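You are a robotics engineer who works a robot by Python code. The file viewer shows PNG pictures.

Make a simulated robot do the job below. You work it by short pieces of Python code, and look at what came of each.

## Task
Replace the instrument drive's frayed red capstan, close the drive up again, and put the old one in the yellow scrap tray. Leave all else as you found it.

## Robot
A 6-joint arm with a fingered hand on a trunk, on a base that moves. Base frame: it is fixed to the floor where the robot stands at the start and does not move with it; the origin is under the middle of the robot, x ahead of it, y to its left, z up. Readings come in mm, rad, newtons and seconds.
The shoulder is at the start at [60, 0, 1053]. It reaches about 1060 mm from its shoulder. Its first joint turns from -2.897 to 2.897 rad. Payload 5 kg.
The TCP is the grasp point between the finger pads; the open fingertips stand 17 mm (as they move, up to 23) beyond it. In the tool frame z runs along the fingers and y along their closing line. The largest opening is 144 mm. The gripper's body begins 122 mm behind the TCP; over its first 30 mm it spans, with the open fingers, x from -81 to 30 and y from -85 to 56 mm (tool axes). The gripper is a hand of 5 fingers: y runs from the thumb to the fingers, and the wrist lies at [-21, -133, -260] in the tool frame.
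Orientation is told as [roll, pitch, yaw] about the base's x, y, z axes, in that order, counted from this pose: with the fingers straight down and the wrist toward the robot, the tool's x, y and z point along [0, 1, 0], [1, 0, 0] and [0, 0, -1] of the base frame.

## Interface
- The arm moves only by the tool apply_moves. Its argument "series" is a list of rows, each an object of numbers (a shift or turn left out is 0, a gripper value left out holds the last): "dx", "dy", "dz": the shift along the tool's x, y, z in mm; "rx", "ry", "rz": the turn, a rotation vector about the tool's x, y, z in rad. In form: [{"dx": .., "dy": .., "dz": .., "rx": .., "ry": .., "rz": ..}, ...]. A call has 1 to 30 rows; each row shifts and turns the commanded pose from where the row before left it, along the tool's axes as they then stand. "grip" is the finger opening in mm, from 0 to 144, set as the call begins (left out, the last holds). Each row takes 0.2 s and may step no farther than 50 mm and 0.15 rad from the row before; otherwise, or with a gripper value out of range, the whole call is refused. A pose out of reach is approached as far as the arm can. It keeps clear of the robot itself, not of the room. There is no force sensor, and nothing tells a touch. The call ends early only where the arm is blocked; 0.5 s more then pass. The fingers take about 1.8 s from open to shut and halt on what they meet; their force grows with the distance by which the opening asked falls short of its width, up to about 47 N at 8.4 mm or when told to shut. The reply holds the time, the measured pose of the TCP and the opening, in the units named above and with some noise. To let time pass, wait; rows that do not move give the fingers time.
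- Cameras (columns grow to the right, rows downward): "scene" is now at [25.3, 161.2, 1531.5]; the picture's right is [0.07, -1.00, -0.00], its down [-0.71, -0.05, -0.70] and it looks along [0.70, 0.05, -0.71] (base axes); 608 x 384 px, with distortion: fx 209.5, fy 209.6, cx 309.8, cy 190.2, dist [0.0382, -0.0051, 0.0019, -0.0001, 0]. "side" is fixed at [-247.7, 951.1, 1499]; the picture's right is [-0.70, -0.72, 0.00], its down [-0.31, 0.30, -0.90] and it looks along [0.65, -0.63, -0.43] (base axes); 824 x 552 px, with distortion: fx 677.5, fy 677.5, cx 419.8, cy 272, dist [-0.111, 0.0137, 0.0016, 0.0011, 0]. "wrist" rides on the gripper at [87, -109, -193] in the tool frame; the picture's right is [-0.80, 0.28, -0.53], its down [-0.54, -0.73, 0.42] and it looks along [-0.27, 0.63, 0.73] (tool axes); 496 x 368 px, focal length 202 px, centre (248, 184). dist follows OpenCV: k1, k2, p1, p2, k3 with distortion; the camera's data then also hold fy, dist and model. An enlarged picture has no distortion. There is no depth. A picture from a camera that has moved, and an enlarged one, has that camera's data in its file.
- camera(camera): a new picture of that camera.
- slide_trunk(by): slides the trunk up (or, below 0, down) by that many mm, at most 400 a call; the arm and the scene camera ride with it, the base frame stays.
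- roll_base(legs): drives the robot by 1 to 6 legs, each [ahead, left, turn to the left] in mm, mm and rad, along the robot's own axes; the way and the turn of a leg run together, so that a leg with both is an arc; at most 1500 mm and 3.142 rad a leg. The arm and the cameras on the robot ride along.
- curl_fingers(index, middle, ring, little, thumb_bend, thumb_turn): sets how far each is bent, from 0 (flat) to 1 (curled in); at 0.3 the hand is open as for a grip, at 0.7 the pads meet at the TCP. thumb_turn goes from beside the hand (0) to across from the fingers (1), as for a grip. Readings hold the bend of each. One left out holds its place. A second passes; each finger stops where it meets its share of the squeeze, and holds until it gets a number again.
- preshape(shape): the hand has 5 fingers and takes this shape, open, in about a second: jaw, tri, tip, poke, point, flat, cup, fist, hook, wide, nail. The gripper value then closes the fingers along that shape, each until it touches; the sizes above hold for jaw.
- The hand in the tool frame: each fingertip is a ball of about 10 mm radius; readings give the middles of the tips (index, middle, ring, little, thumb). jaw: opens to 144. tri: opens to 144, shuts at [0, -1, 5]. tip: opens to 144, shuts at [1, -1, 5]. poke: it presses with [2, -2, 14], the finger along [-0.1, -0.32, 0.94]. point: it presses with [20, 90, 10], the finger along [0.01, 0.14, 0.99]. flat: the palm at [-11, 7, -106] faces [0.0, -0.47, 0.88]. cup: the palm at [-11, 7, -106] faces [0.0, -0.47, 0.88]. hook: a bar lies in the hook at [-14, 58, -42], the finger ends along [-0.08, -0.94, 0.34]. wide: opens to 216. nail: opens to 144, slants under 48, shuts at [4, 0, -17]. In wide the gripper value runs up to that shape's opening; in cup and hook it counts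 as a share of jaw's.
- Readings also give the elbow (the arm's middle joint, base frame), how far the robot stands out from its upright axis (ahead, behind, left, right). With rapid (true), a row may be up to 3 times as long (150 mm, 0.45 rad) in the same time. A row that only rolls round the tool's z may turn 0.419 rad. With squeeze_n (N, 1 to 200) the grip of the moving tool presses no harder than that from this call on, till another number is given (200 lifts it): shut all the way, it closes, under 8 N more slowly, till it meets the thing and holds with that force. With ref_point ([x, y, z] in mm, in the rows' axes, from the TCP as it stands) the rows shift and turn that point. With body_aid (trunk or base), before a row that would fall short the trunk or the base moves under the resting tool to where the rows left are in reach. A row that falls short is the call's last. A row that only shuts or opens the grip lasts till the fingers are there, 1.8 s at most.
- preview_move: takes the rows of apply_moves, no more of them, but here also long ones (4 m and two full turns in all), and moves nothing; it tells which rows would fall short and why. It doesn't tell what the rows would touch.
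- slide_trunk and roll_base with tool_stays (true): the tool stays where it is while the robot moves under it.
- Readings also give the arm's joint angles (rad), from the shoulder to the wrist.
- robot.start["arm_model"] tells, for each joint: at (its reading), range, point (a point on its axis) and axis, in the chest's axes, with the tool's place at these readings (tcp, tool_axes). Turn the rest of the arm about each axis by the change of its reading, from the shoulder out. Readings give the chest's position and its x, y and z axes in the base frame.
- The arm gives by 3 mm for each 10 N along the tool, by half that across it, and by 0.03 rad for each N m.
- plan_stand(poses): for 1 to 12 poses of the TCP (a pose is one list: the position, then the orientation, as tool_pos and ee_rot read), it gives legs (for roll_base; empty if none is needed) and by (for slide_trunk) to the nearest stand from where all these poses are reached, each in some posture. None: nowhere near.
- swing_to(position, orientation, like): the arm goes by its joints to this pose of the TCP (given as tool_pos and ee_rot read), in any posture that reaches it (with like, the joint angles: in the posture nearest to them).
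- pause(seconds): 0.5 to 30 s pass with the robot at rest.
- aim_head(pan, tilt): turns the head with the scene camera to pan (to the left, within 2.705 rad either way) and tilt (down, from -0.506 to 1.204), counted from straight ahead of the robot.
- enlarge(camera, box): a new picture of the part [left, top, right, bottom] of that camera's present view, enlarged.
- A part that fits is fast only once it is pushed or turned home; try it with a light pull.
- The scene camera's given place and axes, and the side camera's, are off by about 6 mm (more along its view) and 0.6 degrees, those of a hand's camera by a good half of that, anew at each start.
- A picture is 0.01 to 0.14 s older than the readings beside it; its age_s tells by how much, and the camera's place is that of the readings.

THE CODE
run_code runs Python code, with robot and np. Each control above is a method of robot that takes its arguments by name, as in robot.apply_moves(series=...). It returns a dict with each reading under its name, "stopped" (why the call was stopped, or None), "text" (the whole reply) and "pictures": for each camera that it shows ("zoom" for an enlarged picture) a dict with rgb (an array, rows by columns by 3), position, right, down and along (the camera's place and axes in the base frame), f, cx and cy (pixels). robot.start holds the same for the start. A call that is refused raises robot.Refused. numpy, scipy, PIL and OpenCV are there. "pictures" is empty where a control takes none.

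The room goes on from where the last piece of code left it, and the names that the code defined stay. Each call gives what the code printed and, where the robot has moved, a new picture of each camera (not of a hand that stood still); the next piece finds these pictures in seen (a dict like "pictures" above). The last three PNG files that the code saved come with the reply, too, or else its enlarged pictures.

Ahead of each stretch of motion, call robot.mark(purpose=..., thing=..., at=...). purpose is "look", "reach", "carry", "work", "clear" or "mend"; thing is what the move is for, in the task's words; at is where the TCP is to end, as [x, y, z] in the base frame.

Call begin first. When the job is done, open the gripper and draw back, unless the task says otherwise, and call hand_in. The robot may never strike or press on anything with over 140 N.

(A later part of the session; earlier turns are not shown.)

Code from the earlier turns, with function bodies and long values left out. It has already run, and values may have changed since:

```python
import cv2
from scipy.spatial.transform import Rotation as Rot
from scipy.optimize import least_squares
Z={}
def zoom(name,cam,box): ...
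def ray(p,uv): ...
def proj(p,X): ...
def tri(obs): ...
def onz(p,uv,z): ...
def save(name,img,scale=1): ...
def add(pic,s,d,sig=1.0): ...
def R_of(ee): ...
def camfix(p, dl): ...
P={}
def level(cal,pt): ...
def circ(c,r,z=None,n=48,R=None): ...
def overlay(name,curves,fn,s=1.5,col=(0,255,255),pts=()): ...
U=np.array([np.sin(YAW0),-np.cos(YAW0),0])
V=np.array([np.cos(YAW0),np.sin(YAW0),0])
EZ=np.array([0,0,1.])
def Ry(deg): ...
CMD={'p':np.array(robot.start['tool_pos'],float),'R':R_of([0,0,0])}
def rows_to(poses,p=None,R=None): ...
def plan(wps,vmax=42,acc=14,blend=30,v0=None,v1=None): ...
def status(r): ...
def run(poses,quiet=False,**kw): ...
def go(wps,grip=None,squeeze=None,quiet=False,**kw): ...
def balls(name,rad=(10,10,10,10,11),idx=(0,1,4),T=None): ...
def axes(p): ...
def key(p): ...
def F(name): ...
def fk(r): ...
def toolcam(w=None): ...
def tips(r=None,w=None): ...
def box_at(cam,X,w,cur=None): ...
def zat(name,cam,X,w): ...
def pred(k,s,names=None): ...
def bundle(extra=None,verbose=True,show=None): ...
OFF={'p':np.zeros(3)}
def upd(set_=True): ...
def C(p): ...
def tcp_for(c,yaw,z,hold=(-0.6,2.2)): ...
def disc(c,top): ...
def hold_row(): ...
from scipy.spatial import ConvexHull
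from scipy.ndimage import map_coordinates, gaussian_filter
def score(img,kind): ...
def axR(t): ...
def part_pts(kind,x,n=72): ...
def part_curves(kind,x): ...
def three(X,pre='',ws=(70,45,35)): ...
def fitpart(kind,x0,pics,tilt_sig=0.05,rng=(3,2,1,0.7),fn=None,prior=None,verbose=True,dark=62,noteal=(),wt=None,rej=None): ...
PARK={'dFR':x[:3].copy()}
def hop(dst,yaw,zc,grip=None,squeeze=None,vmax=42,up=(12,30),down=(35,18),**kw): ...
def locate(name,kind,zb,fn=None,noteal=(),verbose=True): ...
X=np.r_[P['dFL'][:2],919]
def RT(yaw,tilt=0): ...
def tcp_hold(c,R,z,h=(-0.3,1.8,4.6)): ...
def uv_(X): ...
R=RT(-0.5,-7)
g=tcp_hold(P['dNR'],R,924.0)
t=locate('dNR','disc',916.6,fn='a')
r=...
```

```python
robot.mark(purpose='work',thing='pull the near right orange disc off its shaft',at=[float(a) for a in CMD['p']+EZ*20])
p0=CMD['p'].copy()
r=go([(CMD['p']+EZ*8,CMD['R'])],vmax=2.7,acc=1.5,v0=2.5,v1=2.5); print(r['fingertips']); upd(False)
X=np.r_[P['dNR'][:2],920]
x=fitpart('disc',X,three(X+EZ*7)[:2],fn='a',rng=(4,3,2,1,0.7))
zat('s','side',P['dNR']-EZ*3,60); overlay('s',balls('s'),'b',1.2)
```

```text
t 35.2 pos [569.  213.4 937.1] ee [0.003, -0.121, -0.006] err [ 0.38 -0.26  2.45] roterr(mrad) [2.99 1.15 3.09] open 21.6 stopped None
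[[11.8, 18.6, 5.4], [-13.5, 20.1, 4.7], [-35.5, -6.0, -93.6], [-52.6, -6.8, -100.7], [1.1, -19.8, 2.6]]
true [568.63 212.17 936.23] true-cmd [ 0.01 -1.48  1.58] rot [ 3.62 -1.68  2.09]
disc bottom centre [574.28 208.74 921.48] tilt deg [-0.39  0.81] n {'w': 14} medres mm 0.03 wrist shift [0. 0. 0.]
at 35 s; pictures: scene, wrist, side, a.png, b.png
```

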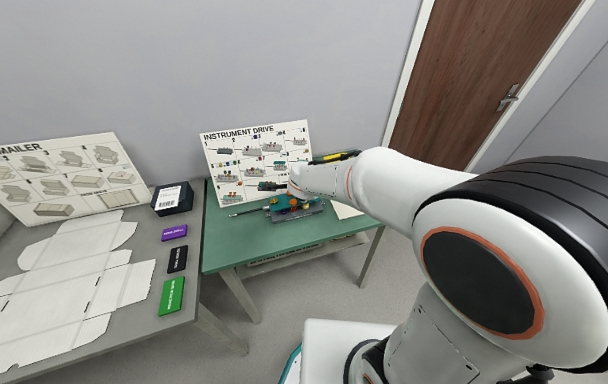

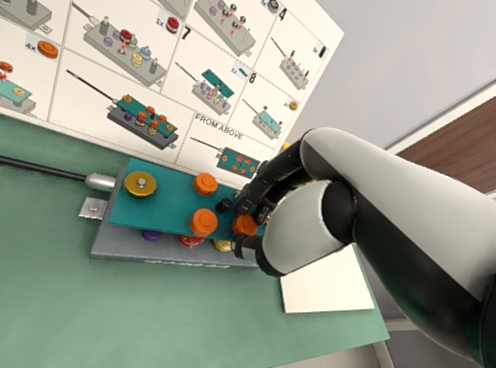

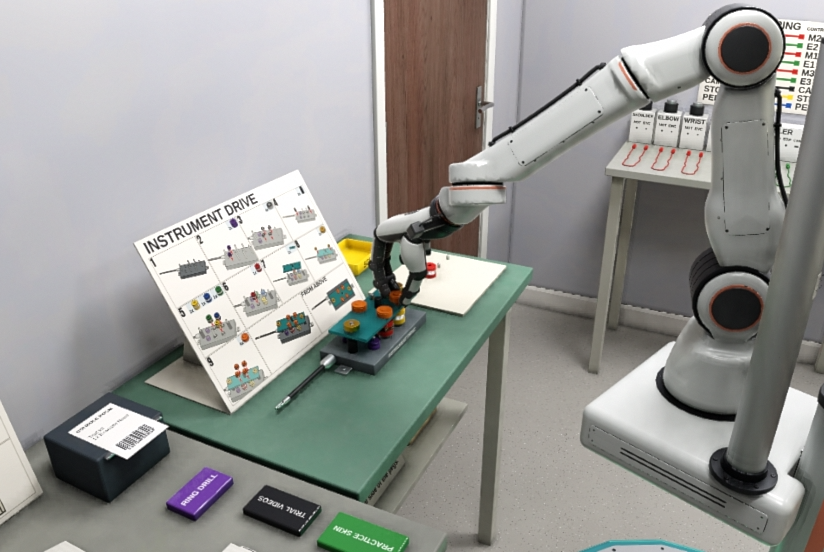

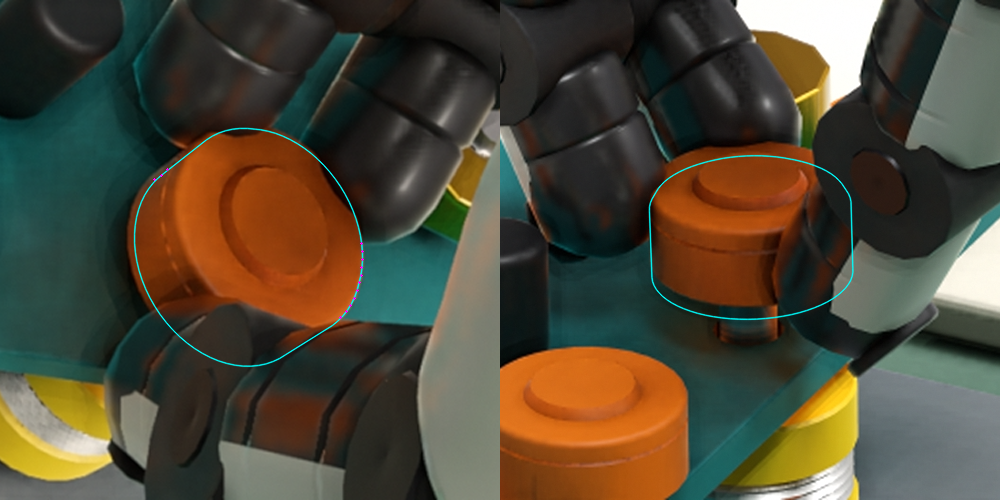

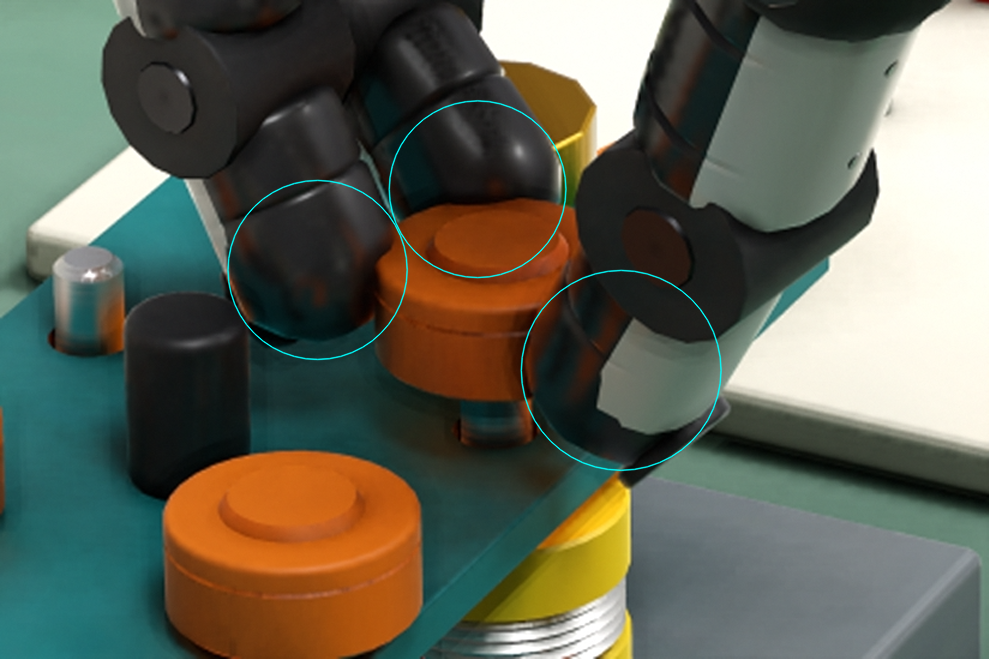

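```python
import inspect
_src_dark=None
def okedge(co,dark):
    if co[1]>co[0]+14 and co[1]>32: return True
    return not (co.max()<dark or (co.max()<105 and np.ptp(co)<14))
def fitpart(kind,x0,pics,tilt_sig=0.05,rng=(3,2,1,0.7),fn=None,prior=None,verbose=True,dark=62,noteal=(),rej=None):
    x=np.r_[x0,0,0][:5].astype(float); t0=x[3:5].copy(); D={k:(F(k),)+score(Z[k]['rgb'],kind) for k in pics}
    for rg in rng:
        E=[]
        for k in pics:
            p,sc,f=D[k]; mmpx=np.dot(x[:3]-p['position'],p['along'])/p['f']
            uv=proj(p,part_pts(kind,x)); h=uv[ConvexHull(uv).vertices]; h=np.vstack([h,h[:1]])
            L=np.r_[0,np.cumsum(np.linalg.norm(np.diff(h,axis=0),axis=1))]; t=np.linspace(0,L[-1],90,endpoint=False)
            at=lambda t:np.stack([np.interp(t%L[-1],L,h[:,0]),np.interp(t%L[-1],L,h[:,1])],1)
            q=at(t); d=at(t+3)-at(t-3); n=np.stack([d[:,1],-d[:,0]],1); n/=np.linalg.norm(n,axis=1)[:,None]
            if np.mean(np.sum(n*(q-q.mean(0)),1))<0: n=-n
            m=max(3,0.6/mmpx); o=np.arange(-rg/mmpx-m,rg/mmpx+m,0.25); km=int(m*4); pts=[];ns=[]
            for qi,ni in zip(q,n):
                if rej and rej(k,qi,ni): continue
                c=qi+o[:,None]*ni-0.5
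                if (c<0).any() or (c>[sc.shape[1]-1,sc.shape[0]-1]).any(): continue
                v=map_coordinates(sc,[c[:,1],c[:,0]],order=1)
                st=v[:-2*km]-v[2*km:]; j=np.argmax(st)
                if st[j]<0.28 or v[j]<0.4 or v[j+2*km]>0.3: continue
                col=np.stack([map_coordinates(f[...,a],[c[:,1],c[:,0]],order=1) for a in range(3)],1)
                good=np.where(st>0.9*st[j])[0]; j=int(np.median(good[np.abs(good-j)<2*km]))
                ci,co=col[j],col[j+2*km]
                if not okedge(co,dark): continue
                if k in noteal and co[0]<0.7*co[1]: continue
                a=(col[j:j+2*km+1]-co)@(ci-co)/np.sum((ci-co)**2)
                jj=j+np.clip(a,0,1).sum()-0.5
                pts.append(qi+np.interp(jj,np.arange(len(o)),o)*ni); ns.append(ni)
            if pts: E.append((k,p,np.array(pts),np.array(ns),mmpx))
        if not E: print('no edges'); return x
        W=[e for e in E if e[1]['cam']=='wrist' and len(E)>1]
        def res(x):
            out=[]; X=part_pts(kind,x)
            for k,p,pts,ns,mmpx in E:
                sh=x[5:8] if (W and p['cam']=='wrist') else 0
                out.append(((proj(p,X+sh)@ns.T).max(0)-np.sum(pts*ns,1))*mmpx/0.2)
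            e=np.concatenate(out); e=np.sign(e)*1.5*np.sqrt(np.log1p((e/1.5)**2))
            return np.r_[e,(x[3:5]-t0)/tilt_sig,(x[:3]-np.array(x0)[:3])/(np.array([20,20,20.]) if prior is None else prior),x[5:8]/0.35]
        so=least_squares(res,np.r_[x[:5],0,0,0],x_scale=[1,1,1,.05,.05,1,1,1]); x=so.x[:5]; sh=so.x[5:]
    if verbose: print(kind,'bottom centre',x[:3],'tilt deg',np.degrees(x[3:5]),'n',{e[0]:len(e[2]) for e in E},'medres mm',round(float(np.median(np.abs(so.fun[:-8]))*0.2),2),'wrist shift',sh)
    if fn:
        ims=[]
        for k in pics:
            p=D[k][0]; im=p['rgb'].copy(); sc_=500/im.shape[0]; im=cv2.resize(im,None,fx=sc_,fy=sc_,interpolation=cv2.INTER_CUBIC)
            uv=proj(p,part_pts(kind,x)+(sh if p['cam']=='wrist' else 0))*sc_-0.5; h=uv[ConvexHull(uv).vertices]
            cv2.polylines(im,[np.round(h*16).astype(np.int32)],True,(0,255,255),1,cv2.LINE_AA,4)
            for e in E:
                if e[0]==k:
                    for q in e[2]*sc_-0.5: cv2.circle(im,tuple(int(round(a)) for a in q),1,(255,0,255),-1)
            cx=int(np.clip(h[:,0].mean(),250,im.shape[1]-250)); ims.append(im[:500,cx-250:cx+250])
        save(fn,np.hstack(ims))
    return x
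x=fitpart('disc',np.r_[P['dNR'][:2],925],['w','s'],fn='a')
hl=CMD['R'].T@(x[:3]-CMD['p']-[0.8,-1.5,1.5]); print('in hand',hl)
R=RT(40,-7); X=np.r_[P['p2'][:2],873]; tgt=X-R@hl-[0.8,-1.7,0.7]
robot.mark(purpose='carry',thing='near right orange disc to a parking peg on the mat',at=[float(a) for a in tgt-EZ*7])
r=hop(tgt,R,962,up=(14,25),down=(60,45),vmax=36,acc=10); print(r['fingertips'])
x=fitpart('disc',X,three(X+EZ*5),fn='b'); print(P['p2'])
```

```text
disc bottom centre [572.33 210.55 925.02] tilt deg [-0.59  0.2 ] n {'w': 18, 's': 9} medres mm 0.04 wrist shift [-0.31 -0.05 -0.38]
in hand [-1.58  1.55 11.4 ]
t 38.8 pos [680.2  44.9 883.6] ee [0.001, -0.124, 0.697] err [ 1.51 -2.52  0.17] roterr(mrad) [ 1.93 -0.76 -1.01] open 22.7 stopped None
[[11.5, 18.8, 4.9], [-13.2, 19.1, 4.3], [-35.5, -6.0, -93.6], [-52.6, -6.8, -100.7], [1.1, -19.8, 2.6]]
disc bottom centre [682.52  45.44 871.9 ] tilt deg [-0.79 -1.34] n {'w': 33, 's': 39, 'c': 28} medres mm 0.06 wrist shift [0.19 0.23 0.5 ]
[682.75  46.39 868.6 ]
at 39 s; pictures: scene, wrist, side, a.png, b.png
```

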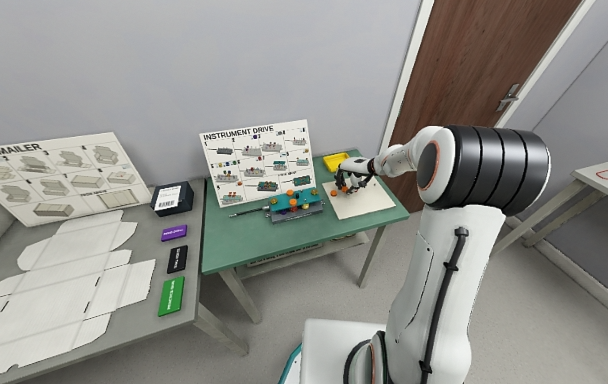

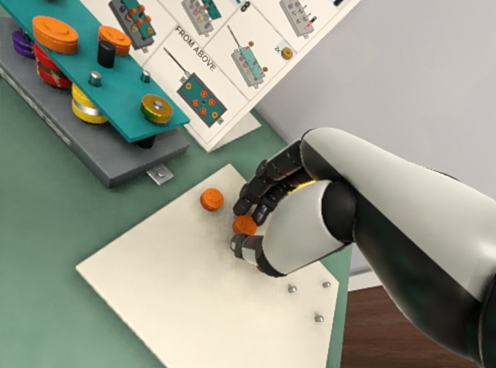

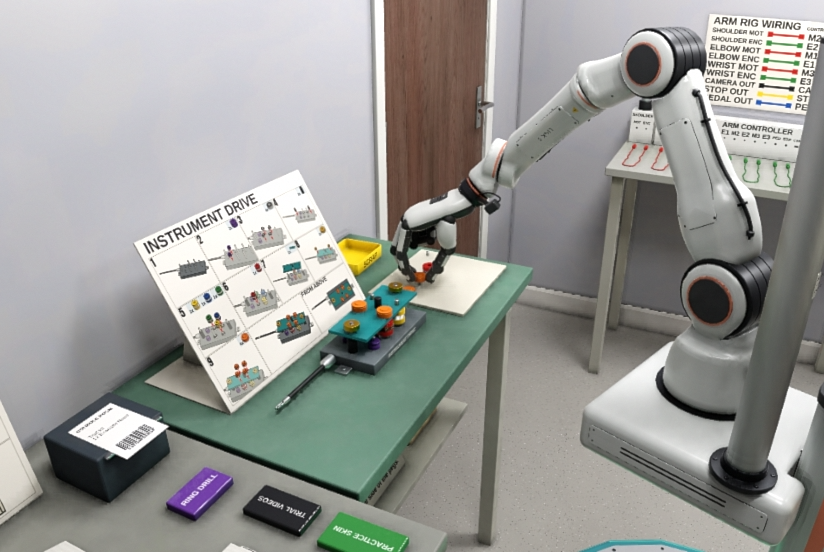

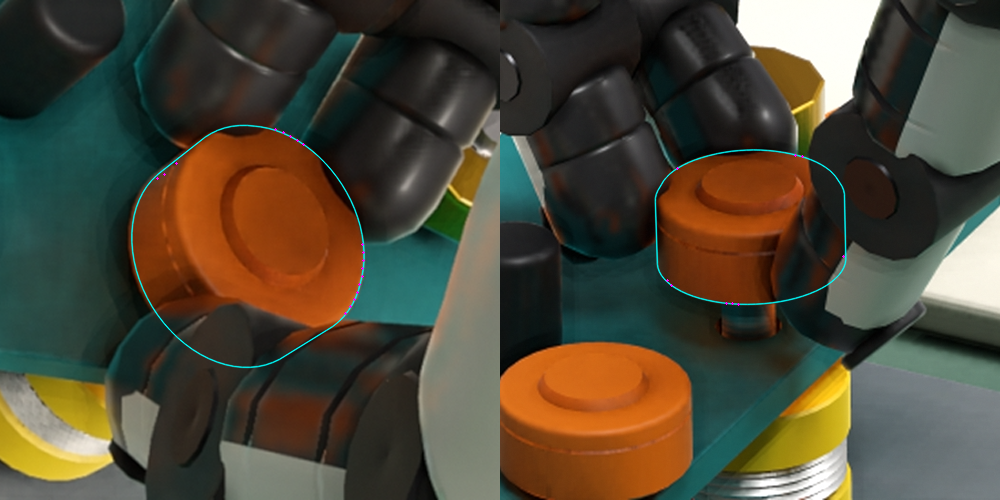

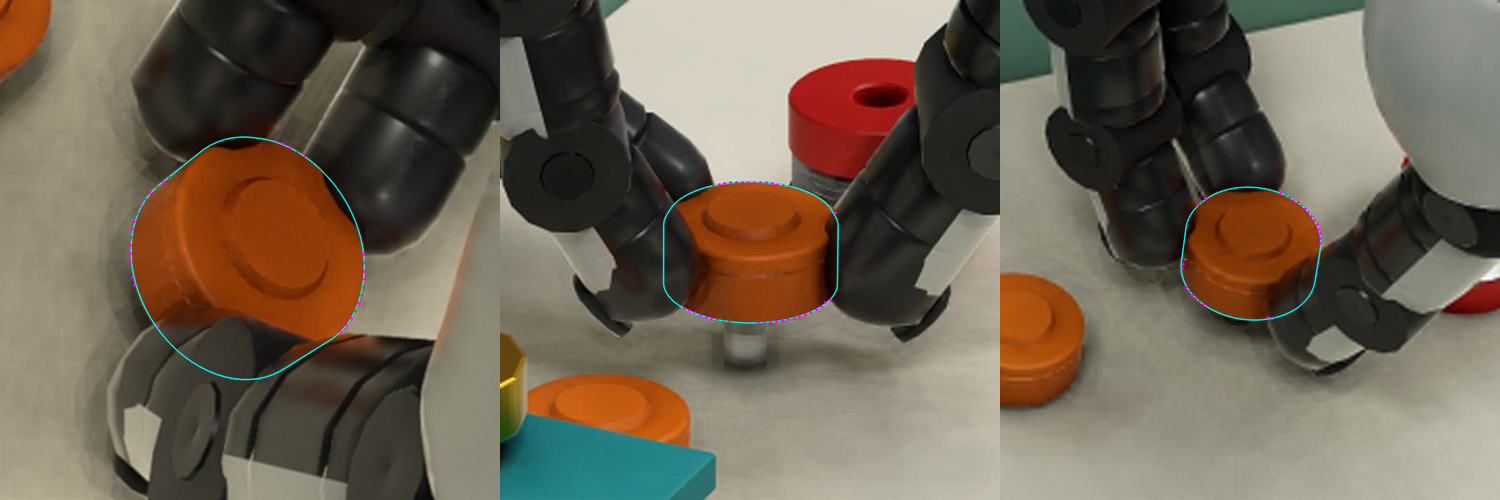

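```python
def lower_to(x,target_xy,zb,first=1.5,vmax=3.5):
    d=np.r_[np.array(target_xy)[:2]-x[:2],0]; R=CMD['R']
    return go([(CMD['p']+d-EZ*first,R),(CMD['p']+d+EZ*(zb-x[2]),R)],vmax=vmax,acc=2,v0=2.5,v1=2,blend=1)
r=lower_to(x,P['p2'],864.0)
X=np.r_[P['p2'][:2],864.5]
x=fitpart('disc',X,three(X+EZ*6))
assert x[2]<866.5 and np.linalg.norm(x[:2]-X[:2])<1.8
robot.mark(purpose='clear',thing='orange disc parked on its peg',at=[float(a) for a in CMD['p']])
r=run(hold_row(),grip=31)
x=fitpart('disc',np.r_[X[:2],860.1],three(X+EZ*3),fn='a'); PARK['dNR']=x[:3].copy()
assert x[2]<861.5
R=RT(64,-5); g=tcp_hold(P['dNL'],R,925.0)
robot.mark(purpose='reach',thing='near left orange disc of the instrument drive',at=[float(a) for a in g])
r=hop(C(g+EZ*19),R,966,up=(55,40),down=(30,12)); print(r['fingertips'])
t=locate('dNL','disc',916.6,fn='b'); print(g)
```

```text
t 39.7 pos [680.9  46.2 877.8] ee [0.0, -0.125, 0.697] err [ 1.98 -2.16  2.27] roterr(mrad) [ 1.82 -2.17 -1.13] open 22.8 stopped None
disc bottom centre [682.34  46.35 866.56] tilt deg [-1.   -0.95] n {'w': 12, 's': 35, 'c': 22} medres mm 0.05 wrist shift [-0.43  0.87 -0.3 ]
Traceback (most recent call last):
  File "code39", line 8, in <module>
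    assert x[2]<866.5 and np.linalg.norm(x[:2]-X[:2])<1.8
           ^^^^^^^^^^^^^^^^^^^^^^^^^^^^^^^^^^^^^^^^^^^^^^
AssertionError
at 40 s; pictures: scene, wrist, side, 281_zoom.png, 283_zoom.png, 285_zoom.png
```

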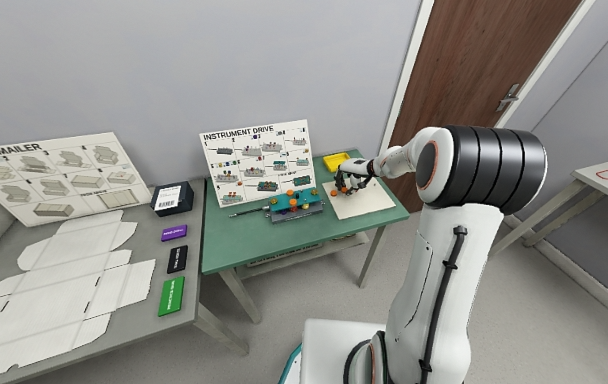

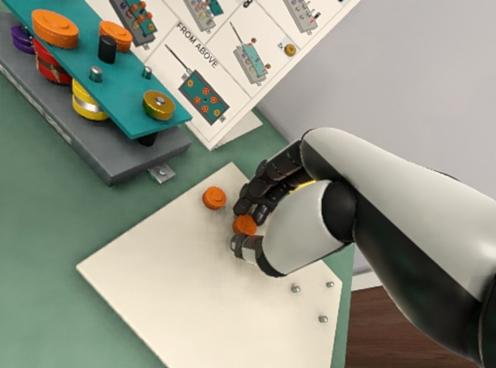

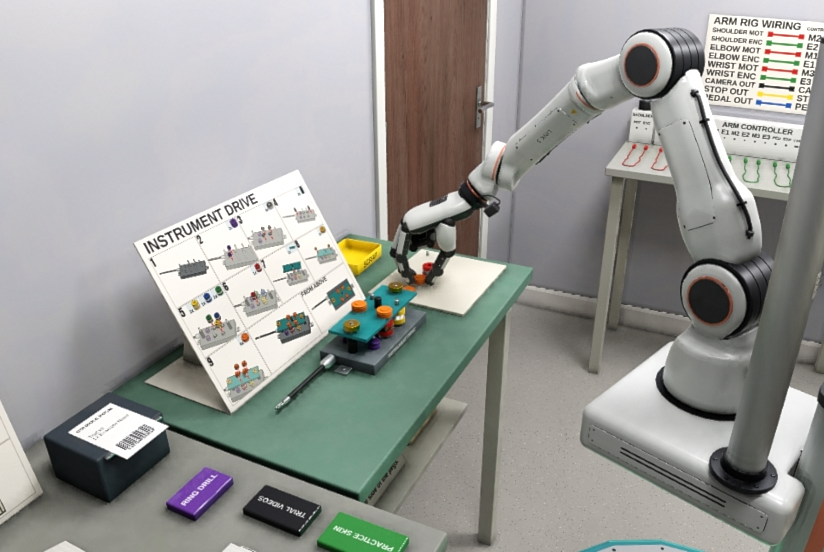

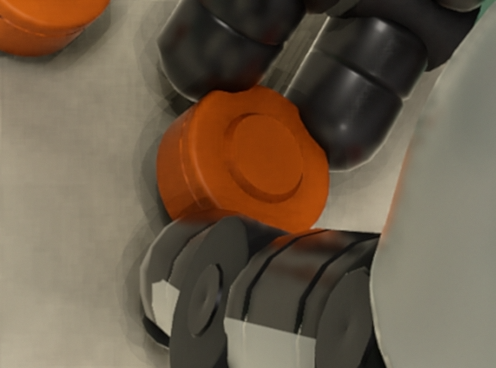

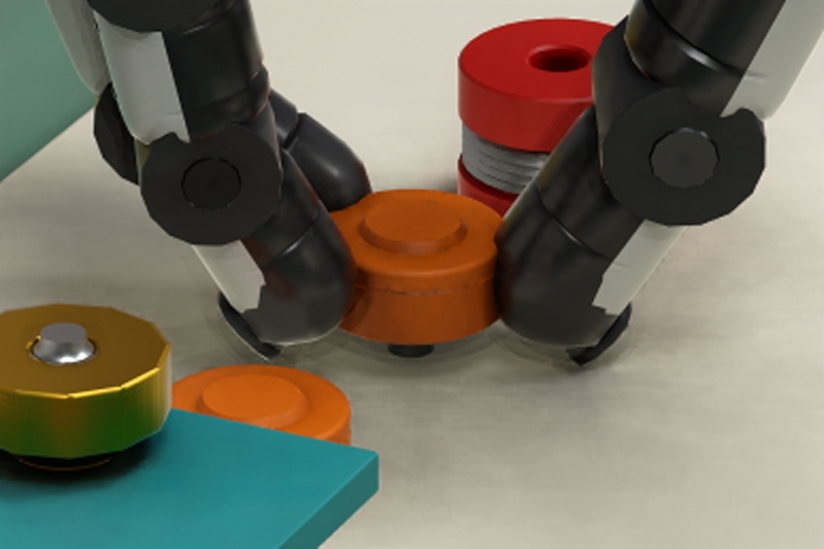

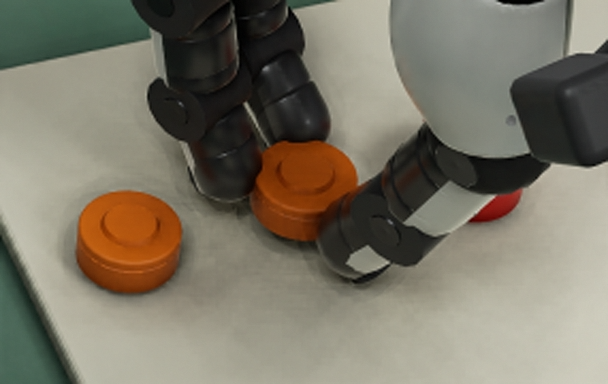

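```python
r=run([(CMD['p']-EZ*1.6,CMD['R'])])
robot.mark(purpose='clear',thing='orange disc parked on its peg',at=[float(a) for a in CMD['p']])
r=run(hold_row(),grip=31)
x=fitpart('disc',np.r_[X[:2],860.1],three(X+EZ*3),fn='a'); PARK['dNR']=x[:3].copy()
assert x[2]<861.5
R=RT(64,-5); g=tcp_hold(P['dNL'],R,925.0)
robot.mark(purpose='reach',thing='near left orange disc of the instrument drive',at=[float(a) for a in g])
r=hop(C(g+EZ*19),R,966,up=(55,40),down=(30,12)); print(r['fingertips'])
t=locate('dNL','disc',916.6,fn='b'); print(g)
```

```text
t 40.0 pos [680.9  46.1 877.6] ee [0.001, -0.124, 0.695] err [ 1.98 -2.26  3.67] roterr(mrad) [ 1.93 -0.76 -3.01] open 23.1 stopped None
t 41.3 pos [680.1  45.8 877.6] ee [0.001, -0.124, 0.695] err [ 1.18 -2.56  3.67] roterr(mrad) [ 1.93 -0.76 -3.01] open 31.9 stopped None
disc bottom centre [683.2   45.82 861.39] tilt deg [-4.78  9.67] n {'w': 27, 's': 53, 'c': 49} medres mm 0.07 wrist shift [0.7  1.16 0.62]
t 44.2 pos [552.7 255.3 948.2] ee [0.0, -0.087, 1.119] err [-0.17 -1.14  1.47] roterr(mrad) [-0.24  0.12  1.99] open 32.0 stopped None
[[12.2, 24.4, 5.8], [-12.8, 25.5, 6.2], [-35.9, -10.4, -78.7], [-52.6, -11.5, -88.0], [-0.5, -27.4, 3.5]]
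disc bottom centre [554.56 257.07 917.1 ] tilt deg [ 0.   -0.01] n {'w': 70} medres mm 0.09 wrist shift [0. 0. 0.]
tcp by camera data [552.65 254.54 947.92] by landmark [552.99 254.2  947.41] minus cmd [ 0.12 -2.24  0.69]
[553.67 254.89 929.43]
at 44 s; pictures: scene, wrist, side, a.png, b.png
```

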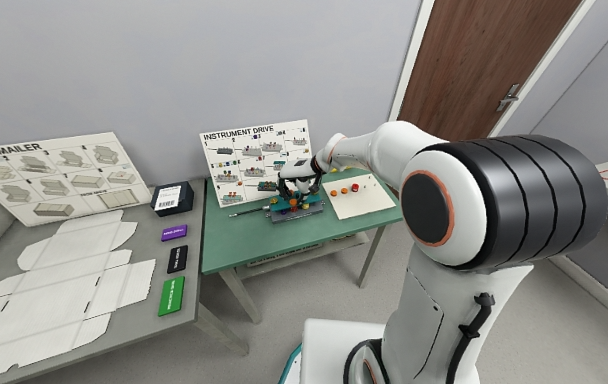

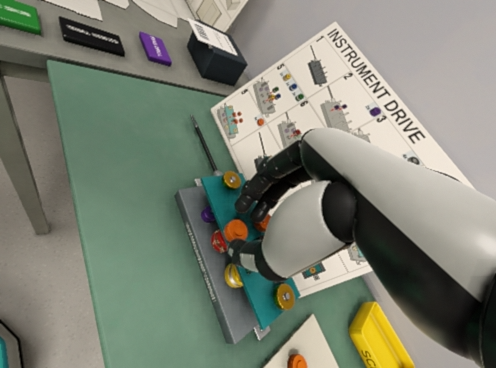

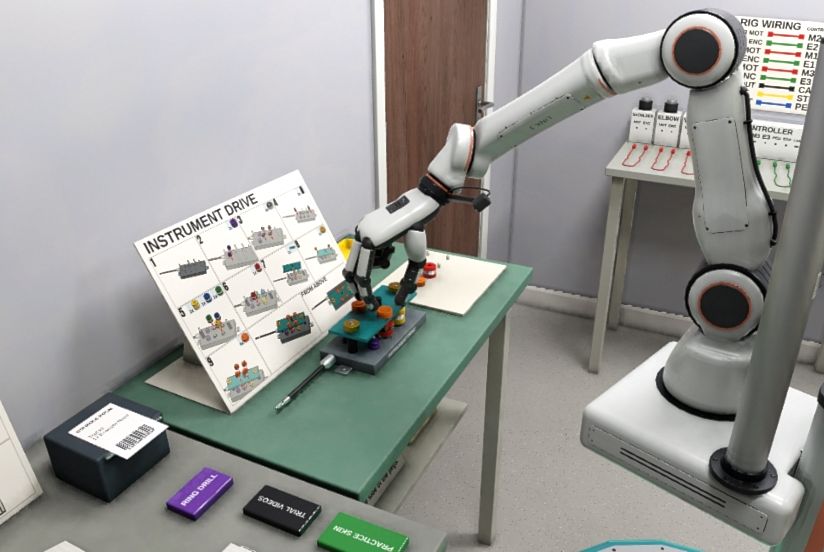

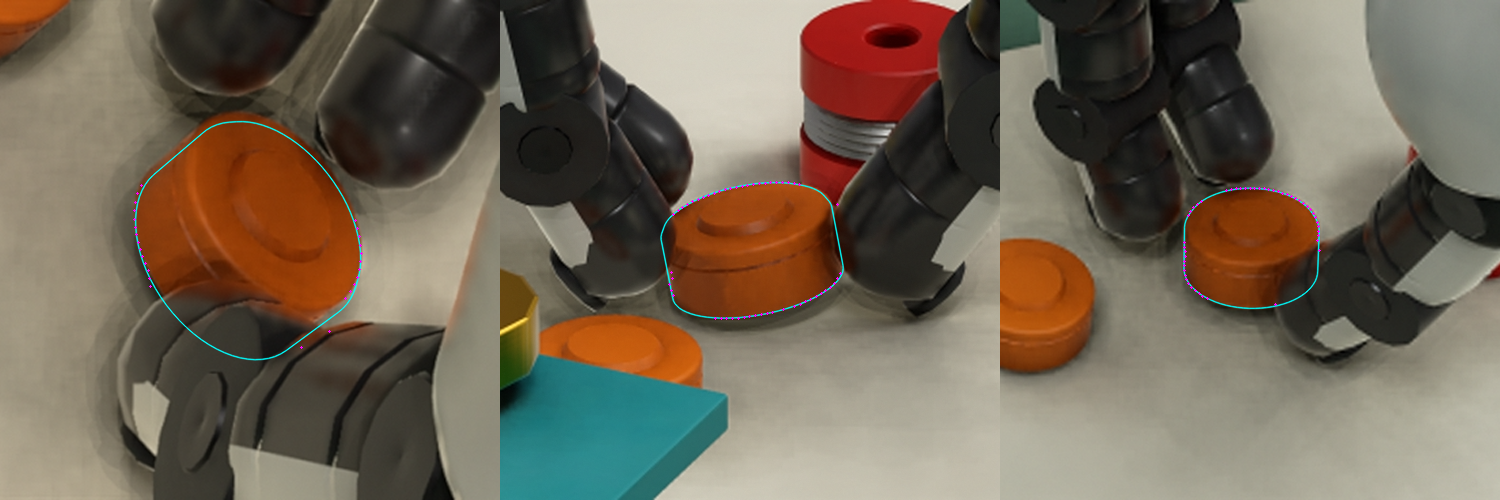

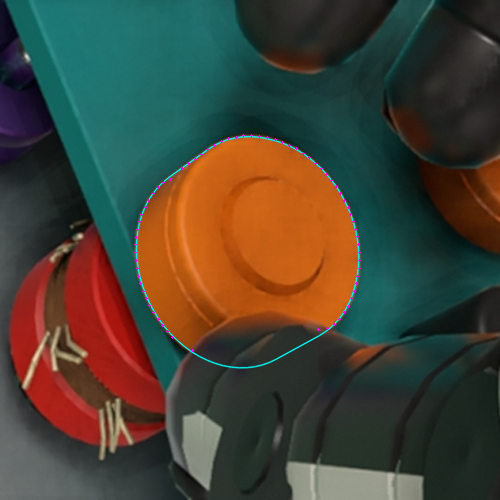

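```python
X=np.r_[P['p2'][:2],860.1]
x=fitpart('disc',X,three(X+EZ*5)[1:],fn='a',tilt_sig=0.2); PARK['dNR']=x[:3].copy()
OFF['p']=np.array([0.3,-2.0,1.3])
r=go([(C(g+EZ*13),R),(C(g),R)],vmax=7,acc=3,v0=5,v1=2,blend=3); print(r['fingertips'])
t=locate('dNL','disc',916.6); print(g)
zat('s','side',P['dNL']-EZ*3,60); overlay('s',balls('s'),'b',1.2)
assert t[2]-g[2]<2.5
r=run(hold_row()*2,grip=14,squeeze_n=20); print(r['fingertips']); upd(False)
robot.mark(purpose='work',thing='pull the near left orange disc off its shaft',at=[float(a) for a in CMD['p']+EZ*20])
r=go([(CMD['p']+EZ*8,CMD['R'])],vmax=2.7,acc=1.5,v0=2.5,v1=2.5); print(r['fingertips']); upd(False)
X=np.r_[P['dNL'][:2],923.5]
x=fitpart('disc',X,three(X+EZ*5),fn='c',rng=(4,3,2,1,0.7))
```

```text
disc bottom centre [684.1   46.36 859.84] tilt deg [-0.07 -0.43] n {'s': 31, 'c': 79} medres mm 0.07 wrist shift [0. 0. 0.]
t 45.3 pos [554.1 257.  928.4] ee [0.0, -0.09, 1.118] err [0.73 0.11 0.27] roterr(mrad) [ 2.46 -1.2   0.99] open 31.7 stopped None
[[12.2, 24.4, 5.8], [-12.7, 25.2, 5.6], [-35.9, -10.4, -78.7], [-52.6, -11.5, -88.0], [-0.5, -27.4, 3.5]]
disc bottom centre [554.33 256.92 917.1 ] tilt deg [ 0.   -0.01] n {'w': 43} medres mm 0.08 wrist shift [0. 0. 0.]
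tcp by camera data [553.3  255.93 929.62] by landmark [553.86 255.74 929.12] minus cmd [ 0.49 -1.15  0.99]
[553.67 254.89 929.43]
t 46.4 pos [553.7 256.8 928.5] ee [0.001, -0.092, 1.116] err [ 0.33 -0.09  0.37] roterr(mrad) [ 4.69 -1.18 -0.92] open 20.9 stopped None
[[11.0, 18.0, 5.4], [-12.9, 19.5, 4.0], [-35.4, -9.1, -83.5], [-51.0, -9.6, -92.1], [0.6, -20.0, 4.9]]
true [552.91 255.69 929.63] true-cmd [-0.46 -1.19  1.51] rot [ 5.05 -0.14 -1.53]
t 47.8 pos [556.1 257.  939. ] ee [-0.001, -0.089, 1.117] err [2.73 0.11 2.87] roterr(mrad) [ 1.12 -1.66 -0.1 ] open 19.8 stopped None
[[11.0, 18.0, 5.4], [-13.4, 17.9, 5.6], [-35.7, -7.1, -92.0], [-52.2, -8.3, -99.6], [-0.1, -20.8, 4.5]]
true [554.59 255.71 938.76] true-cmd [ 1.23 -1.17  2.63] rot [ 3.22 -2.1  -1.89]
disc bottom centre [556.69 256.61 925.73] tilt deg [-1.41 -0.04] n {'w': 14, 's': 31, 'c': 8} medres mm 0.03 wrist shift [-0.34  0.6   0.14]
at 48 s; pictures: scene, wrist, side, a.png, b.png, c.png
```

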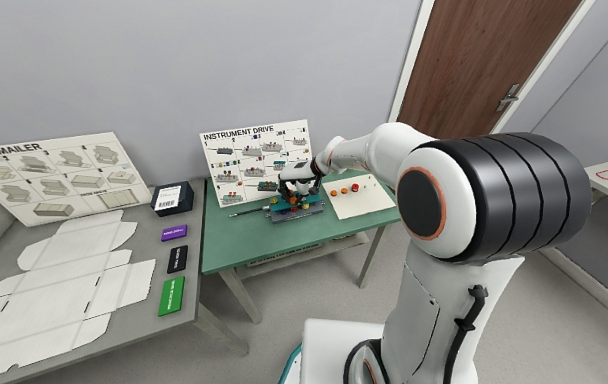

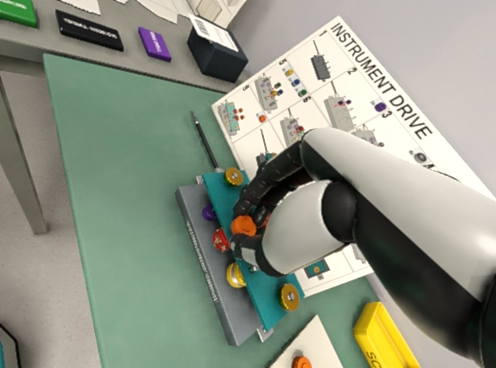

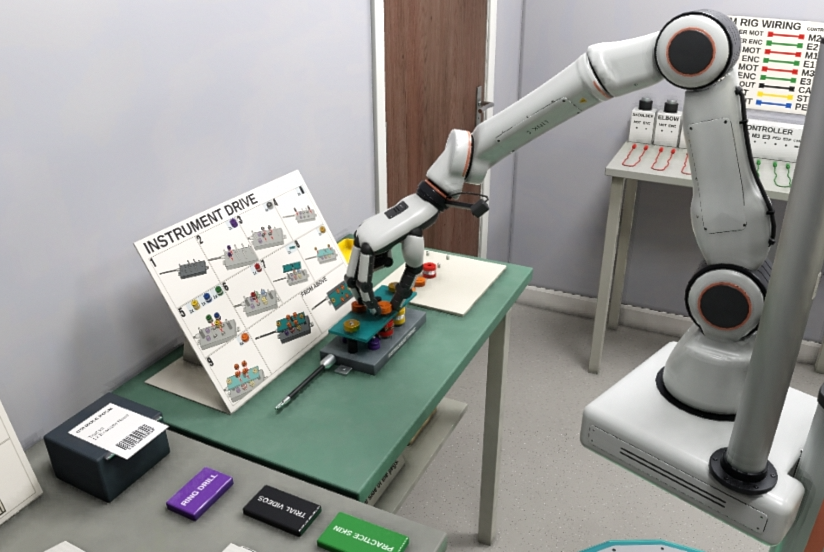

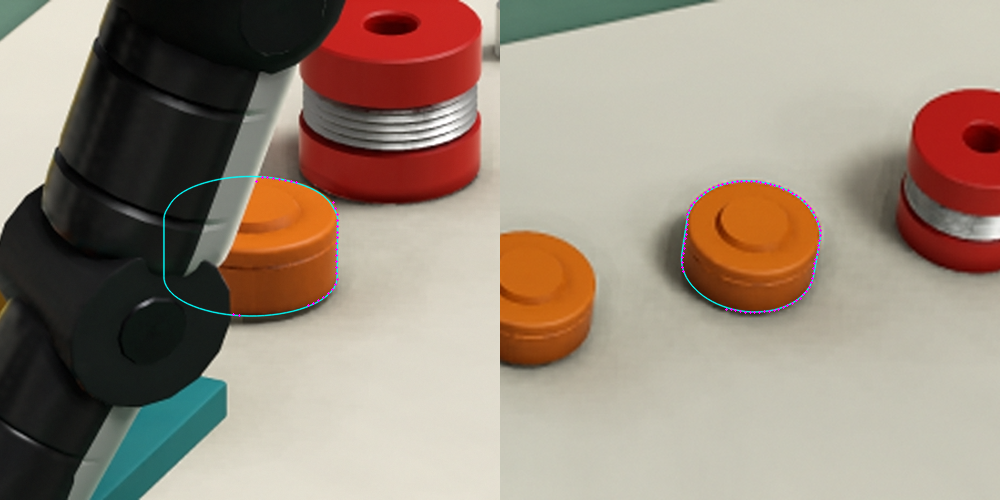

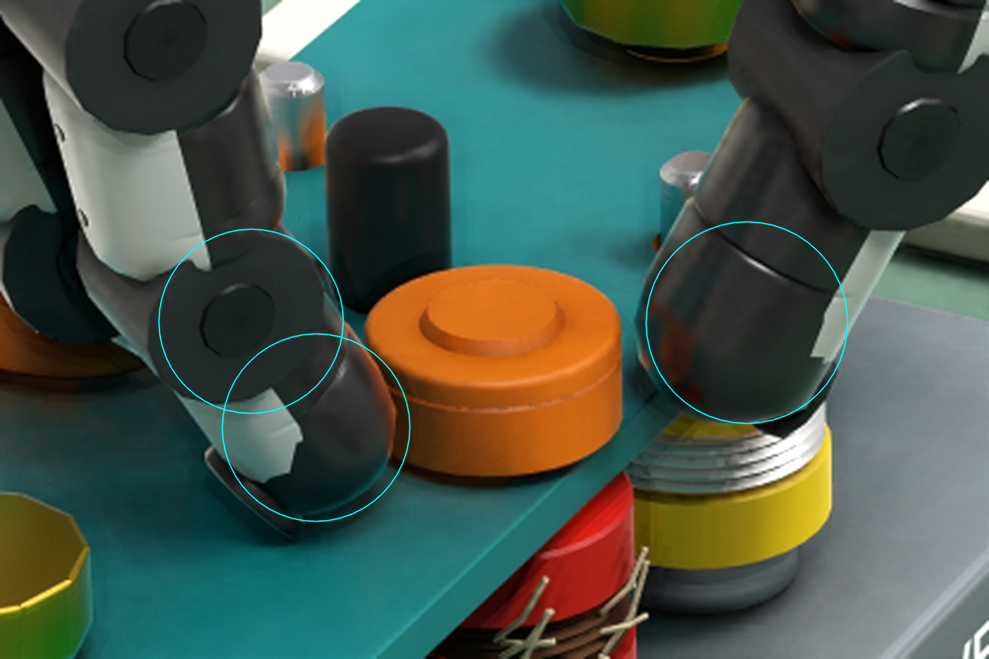

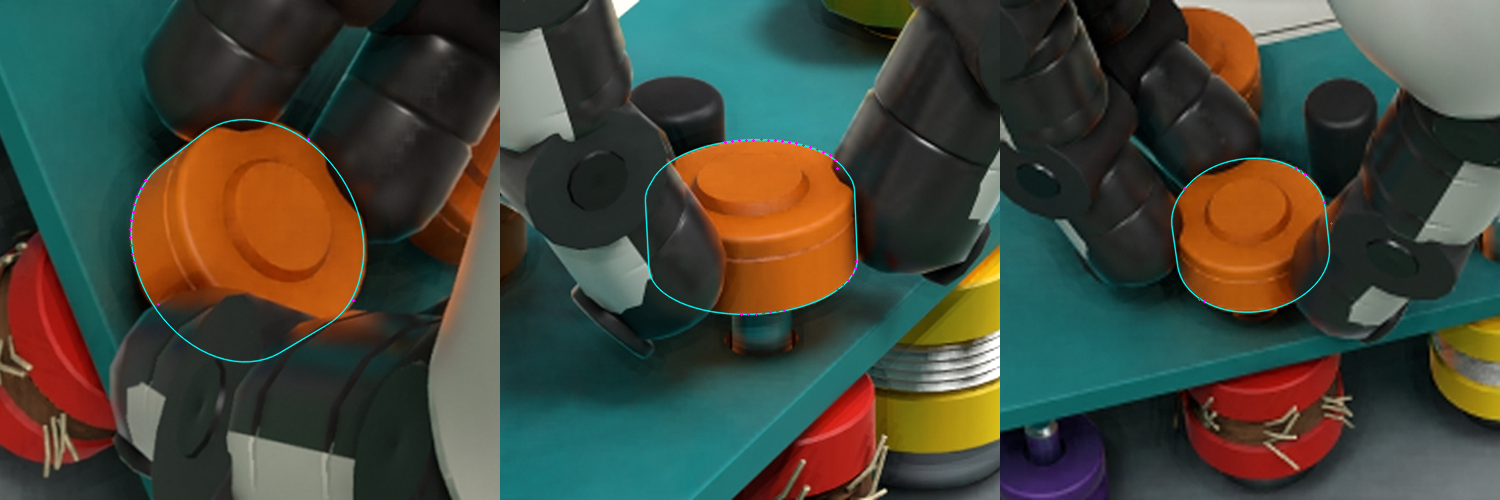

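```python
def park_disc(name,peg,x,R,zrel,off_now):
    hl=CMD['R'].T@(x[:3]-CMD['p']-off_now); print('in hand',hl)
    X=np.r_[P[peg][:2],873]; tgt=X-R@hl-[0.8,-2.0,0.5]
    robot.mark(purpose='carry',thing='orange disc to a parking peg on the mat',at=[float(a) for a in tgt-EZ*8])
    r=hop(tgt,R,962,up=(14,25),down=(60,45),vmax=40,acc=11); print(r['fingertips'])
    x=fitpart('disc',X,three(X+EZ*5),fn='a'); print(P[peg])
    assert np.linalg.norm(x[:3]-X)<4 and np.linalg.norm(x[3:5])<0.15
    r=lower_to(x,P[peg],zrel)
    X=np.r_[P[peg][:2],zrel+1]
    x=fitpart('disc',X,three(X+EZ*6))
    assert x[2]<866.8 and np.linalg.norm(x[:2]-X[:2])<1.8
    robot.mark(purpose='clear',thing='orange disc parked on its peg',at=[float(a) for a in CMD['p']])
    r=run(hold_row(),grip=33)
    x=fitpart('disc',np.r_[X[:2],860.1],three(X+EZ*3),fn='b',tilt_sig=0.2); PARK[name]=x[:3].copy()
    return x
x=park_disc('dNL','p4',x,RT(36,-5),863.0,np.array([1.3,-1.7,2.3]))
```

```text
in hand [-1.19  1.05 12.84]
t 51.2 pos [714.4 -47.5 885.2] ee [0.0, -0.088, 0.626] err [ 1.18 -1.45  0.  ] roterr(mrad) [ 0.43 -0.59 -2.32] open 20.7 stopped None
[[11.0, 18.0, 5.4], [-13.4, 17.9, 5.6], [-35.7, -6.3, -93.4], [-52.2, -8.3, -99.6], [-1.3, -20.3, 2.7]]
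disc bottom centre [715.98 -48.53 873.37] tilt deg [-1.47  2.19] n {'w': 25, 's': 48, 'c': 25} medres mm 0.06 wrist shift [0.17 0.95 0.26]
[716.48 -47.74 868.59]
t 52.4 pos [714.9 -46.  876.4] ee [-0.002, -0.088, 0.626] err [ 1.18 -0.74  1.57] roterr(mrad) [-1.18 -1.76 -2.49] open 21.0 stopped None
disc bottom centre [716.44 -47.49 864.63] tilt deg [-2.52  2.14] n {'w': 27, 's': 33, 'c': 18} medres mm 0.07 wrist shift [-0.3   0.28  0.42]
t 53.9 pos [714.8 -44.6 879.2] ee [0.0, -0.086, 0.626] err [1.08 0.66 4.37] roterr(mrad) [-0.74  1.03 -2.32] open 36.1 stopped None
disc bottom centre [718.18 -48.12 859.63] tilt deg [-0.08 -0.21] n {'w': 49, 's': 54, 'c': 74} medres mm 0.07 wrist shift [-0.69  0.95 -0.44]
at 54 s; pictures: scene, wrist, side, a.png, b.png
```

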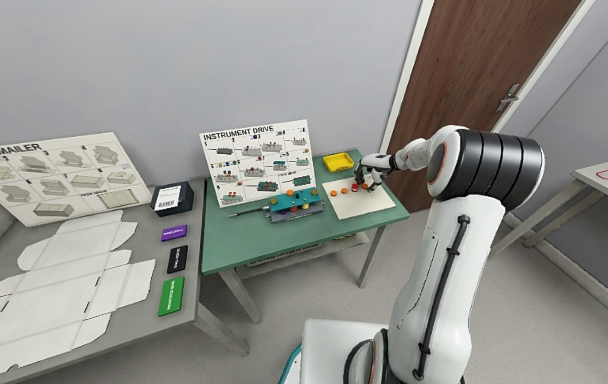

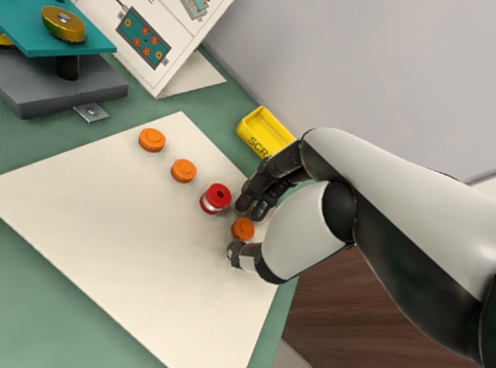

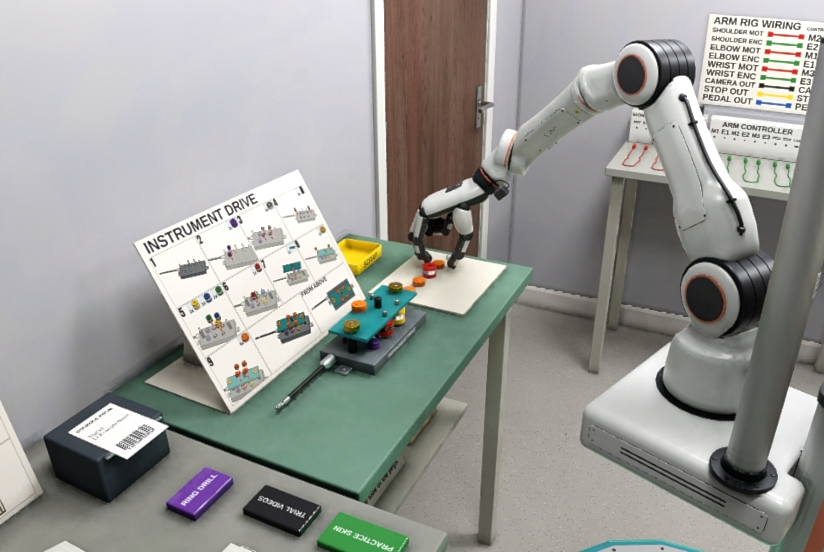

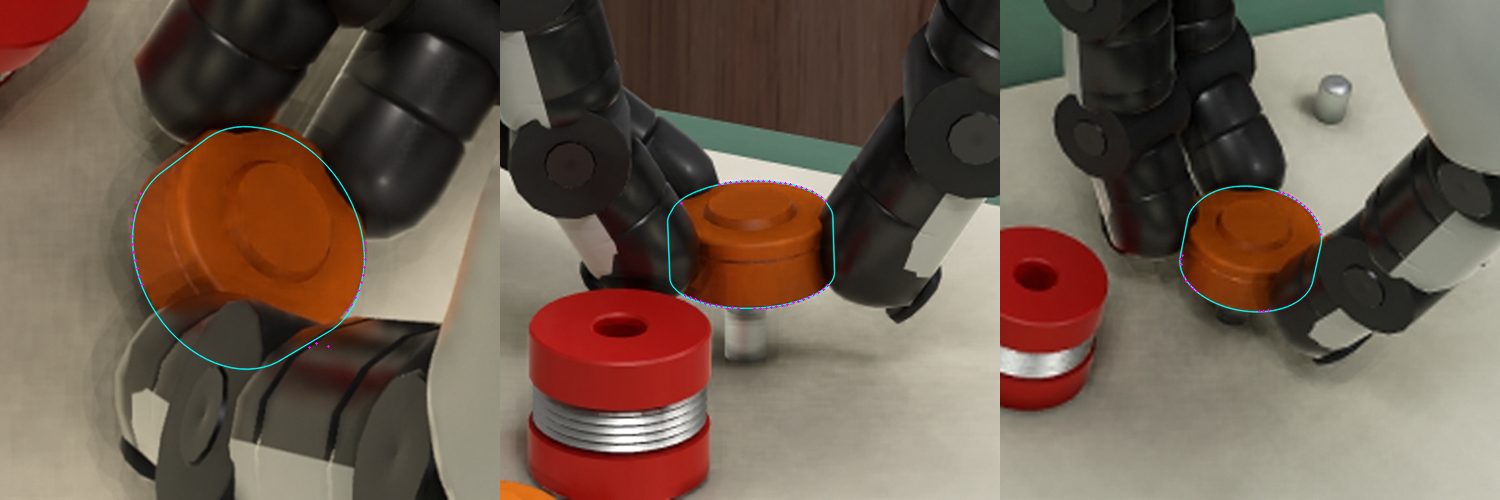

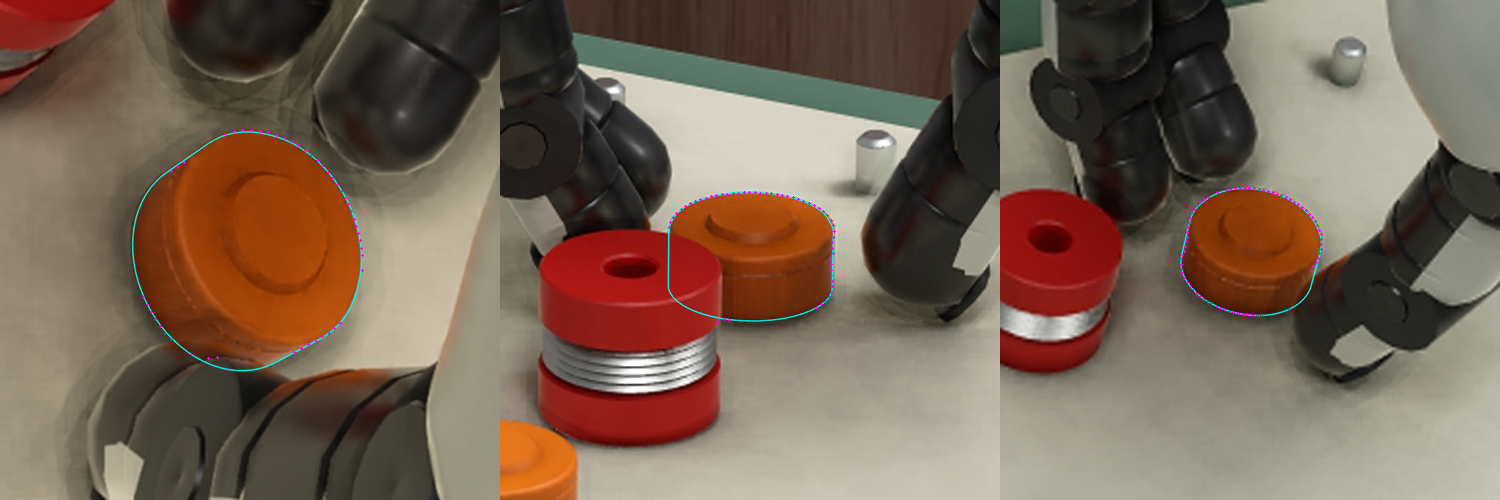

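```python
OFF['p']=np.array([0.9,-1.7,1.2])
R=RT(20.4,4.5); g=tcp_hold(P['dFL'],R,923.6,h=(-0.3,2.3,4.6))
robot.mark(purpose='reach',thing='far left orange disc of the instrument drive',at=[float(a) for a in g])
r=hop(C(g+EZ*19),R,966,up=(55,40),down=(35,12)); print(r['fingertips'])
t=locate('dFL','disc',916.6,fn='a'); print(g)
OFF['p'][:2]=0.5*(OFF['p'][:2]+(t-CMD['p'])[:2])
r=go([(C(g+EZ*13),R),(C(g),R)],vmax=7,acc=3,v0=5,v1=2,blend=3); print(r['fingertips'])
t=locate('dFL','disc',916.6); print(g)
zat('s','side',P['dFL']-EZ*3,60); overlay('s',balls('s'),'b',1.2)
assert t[2]-g[2]<2.5
r=run(hold_row()*2,grip=15,squeeze_n=18); print(r['fingertips']); upd(False)
zat('s','side',P['dFL']-EZ*3,60); overlay('s',balls('s'),'c',1.2)
```

```text
t 57.8 pos [601.6 273.9 948.7] ee [0.003, 0.081, 0.354] err [ 1.04 -2.2   2.53] roterr(mrad) [ 1.95  3.35 -2.29] open 33.0 stopped None
[[12.7, 26.0, 5.3], [-11.6, 26.1, 6.0], [-35.1, -10.2, -78.9], [-51.8, -11.3, -88.4], [0.3, -27.9, 4.6]]
disc bottom centre [604.61 275.18 917.08] tilt deg [-0. -0.] n {'w': 66} medres mm 0.07 wrist shift [0. 0. 0.]
tcp by camera data [602.34 273.72 948.24] by landmark [601.11 273.34 947.76] minus cmd [ 0.55 -2.76  1.59]
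[601.46 274.4  928.37]
t 59.1 pos [601.5 276.2 929.3] ee [0.001, 0.081, 0.352] err [ 0.76 -0.43  2.13] roterr(mrad) [ 0.08  2.65 -4.13] open 33.0 stopped None
[[12.7, 26.0, 5.3], [-11.6, 26.1, 6.0], [-35.1, -10.2, -78.9], [-51.8, -11.3, -88.4], [0.3, -27.9, 4.6]]
disc bottom centre [603.44 275.81 916.86] tilt deg [ 0.   -0.01] n {'w': 73} medres mm 0.07 wrist shift [0. 0. 0.]
tcp by camera data [601.07 276.44 929.16] by landmark [601.01 275.42 928.9 ] minus cmd [ 0.27 -1.21  1.73]
[601.46 274.4  928.37]
t 60.6 pos [601.2 276.1 929.4] ee [0.001, 0.082, 0.355] err [ 0.46 -0.53  2.23] roterr(mrad) [-0.27  3.59 -1.13] open 20.0 stopped None
[[12.4, 19.6, 5.1], [-12.0, 20.1, 5.6], [-34.5, -9.2, -86.8], [-51.2, -9.2, -95.0], [0.7, -20.5, 4.9]]
true [600.69 276.33 929.3 ] true-cmd [-0.05 -0.3   2.13] rot [ 2.63  2.71 -3.03]
at 61 s; pictures: scene, wrist, side, a.png, b.png, c.png
```

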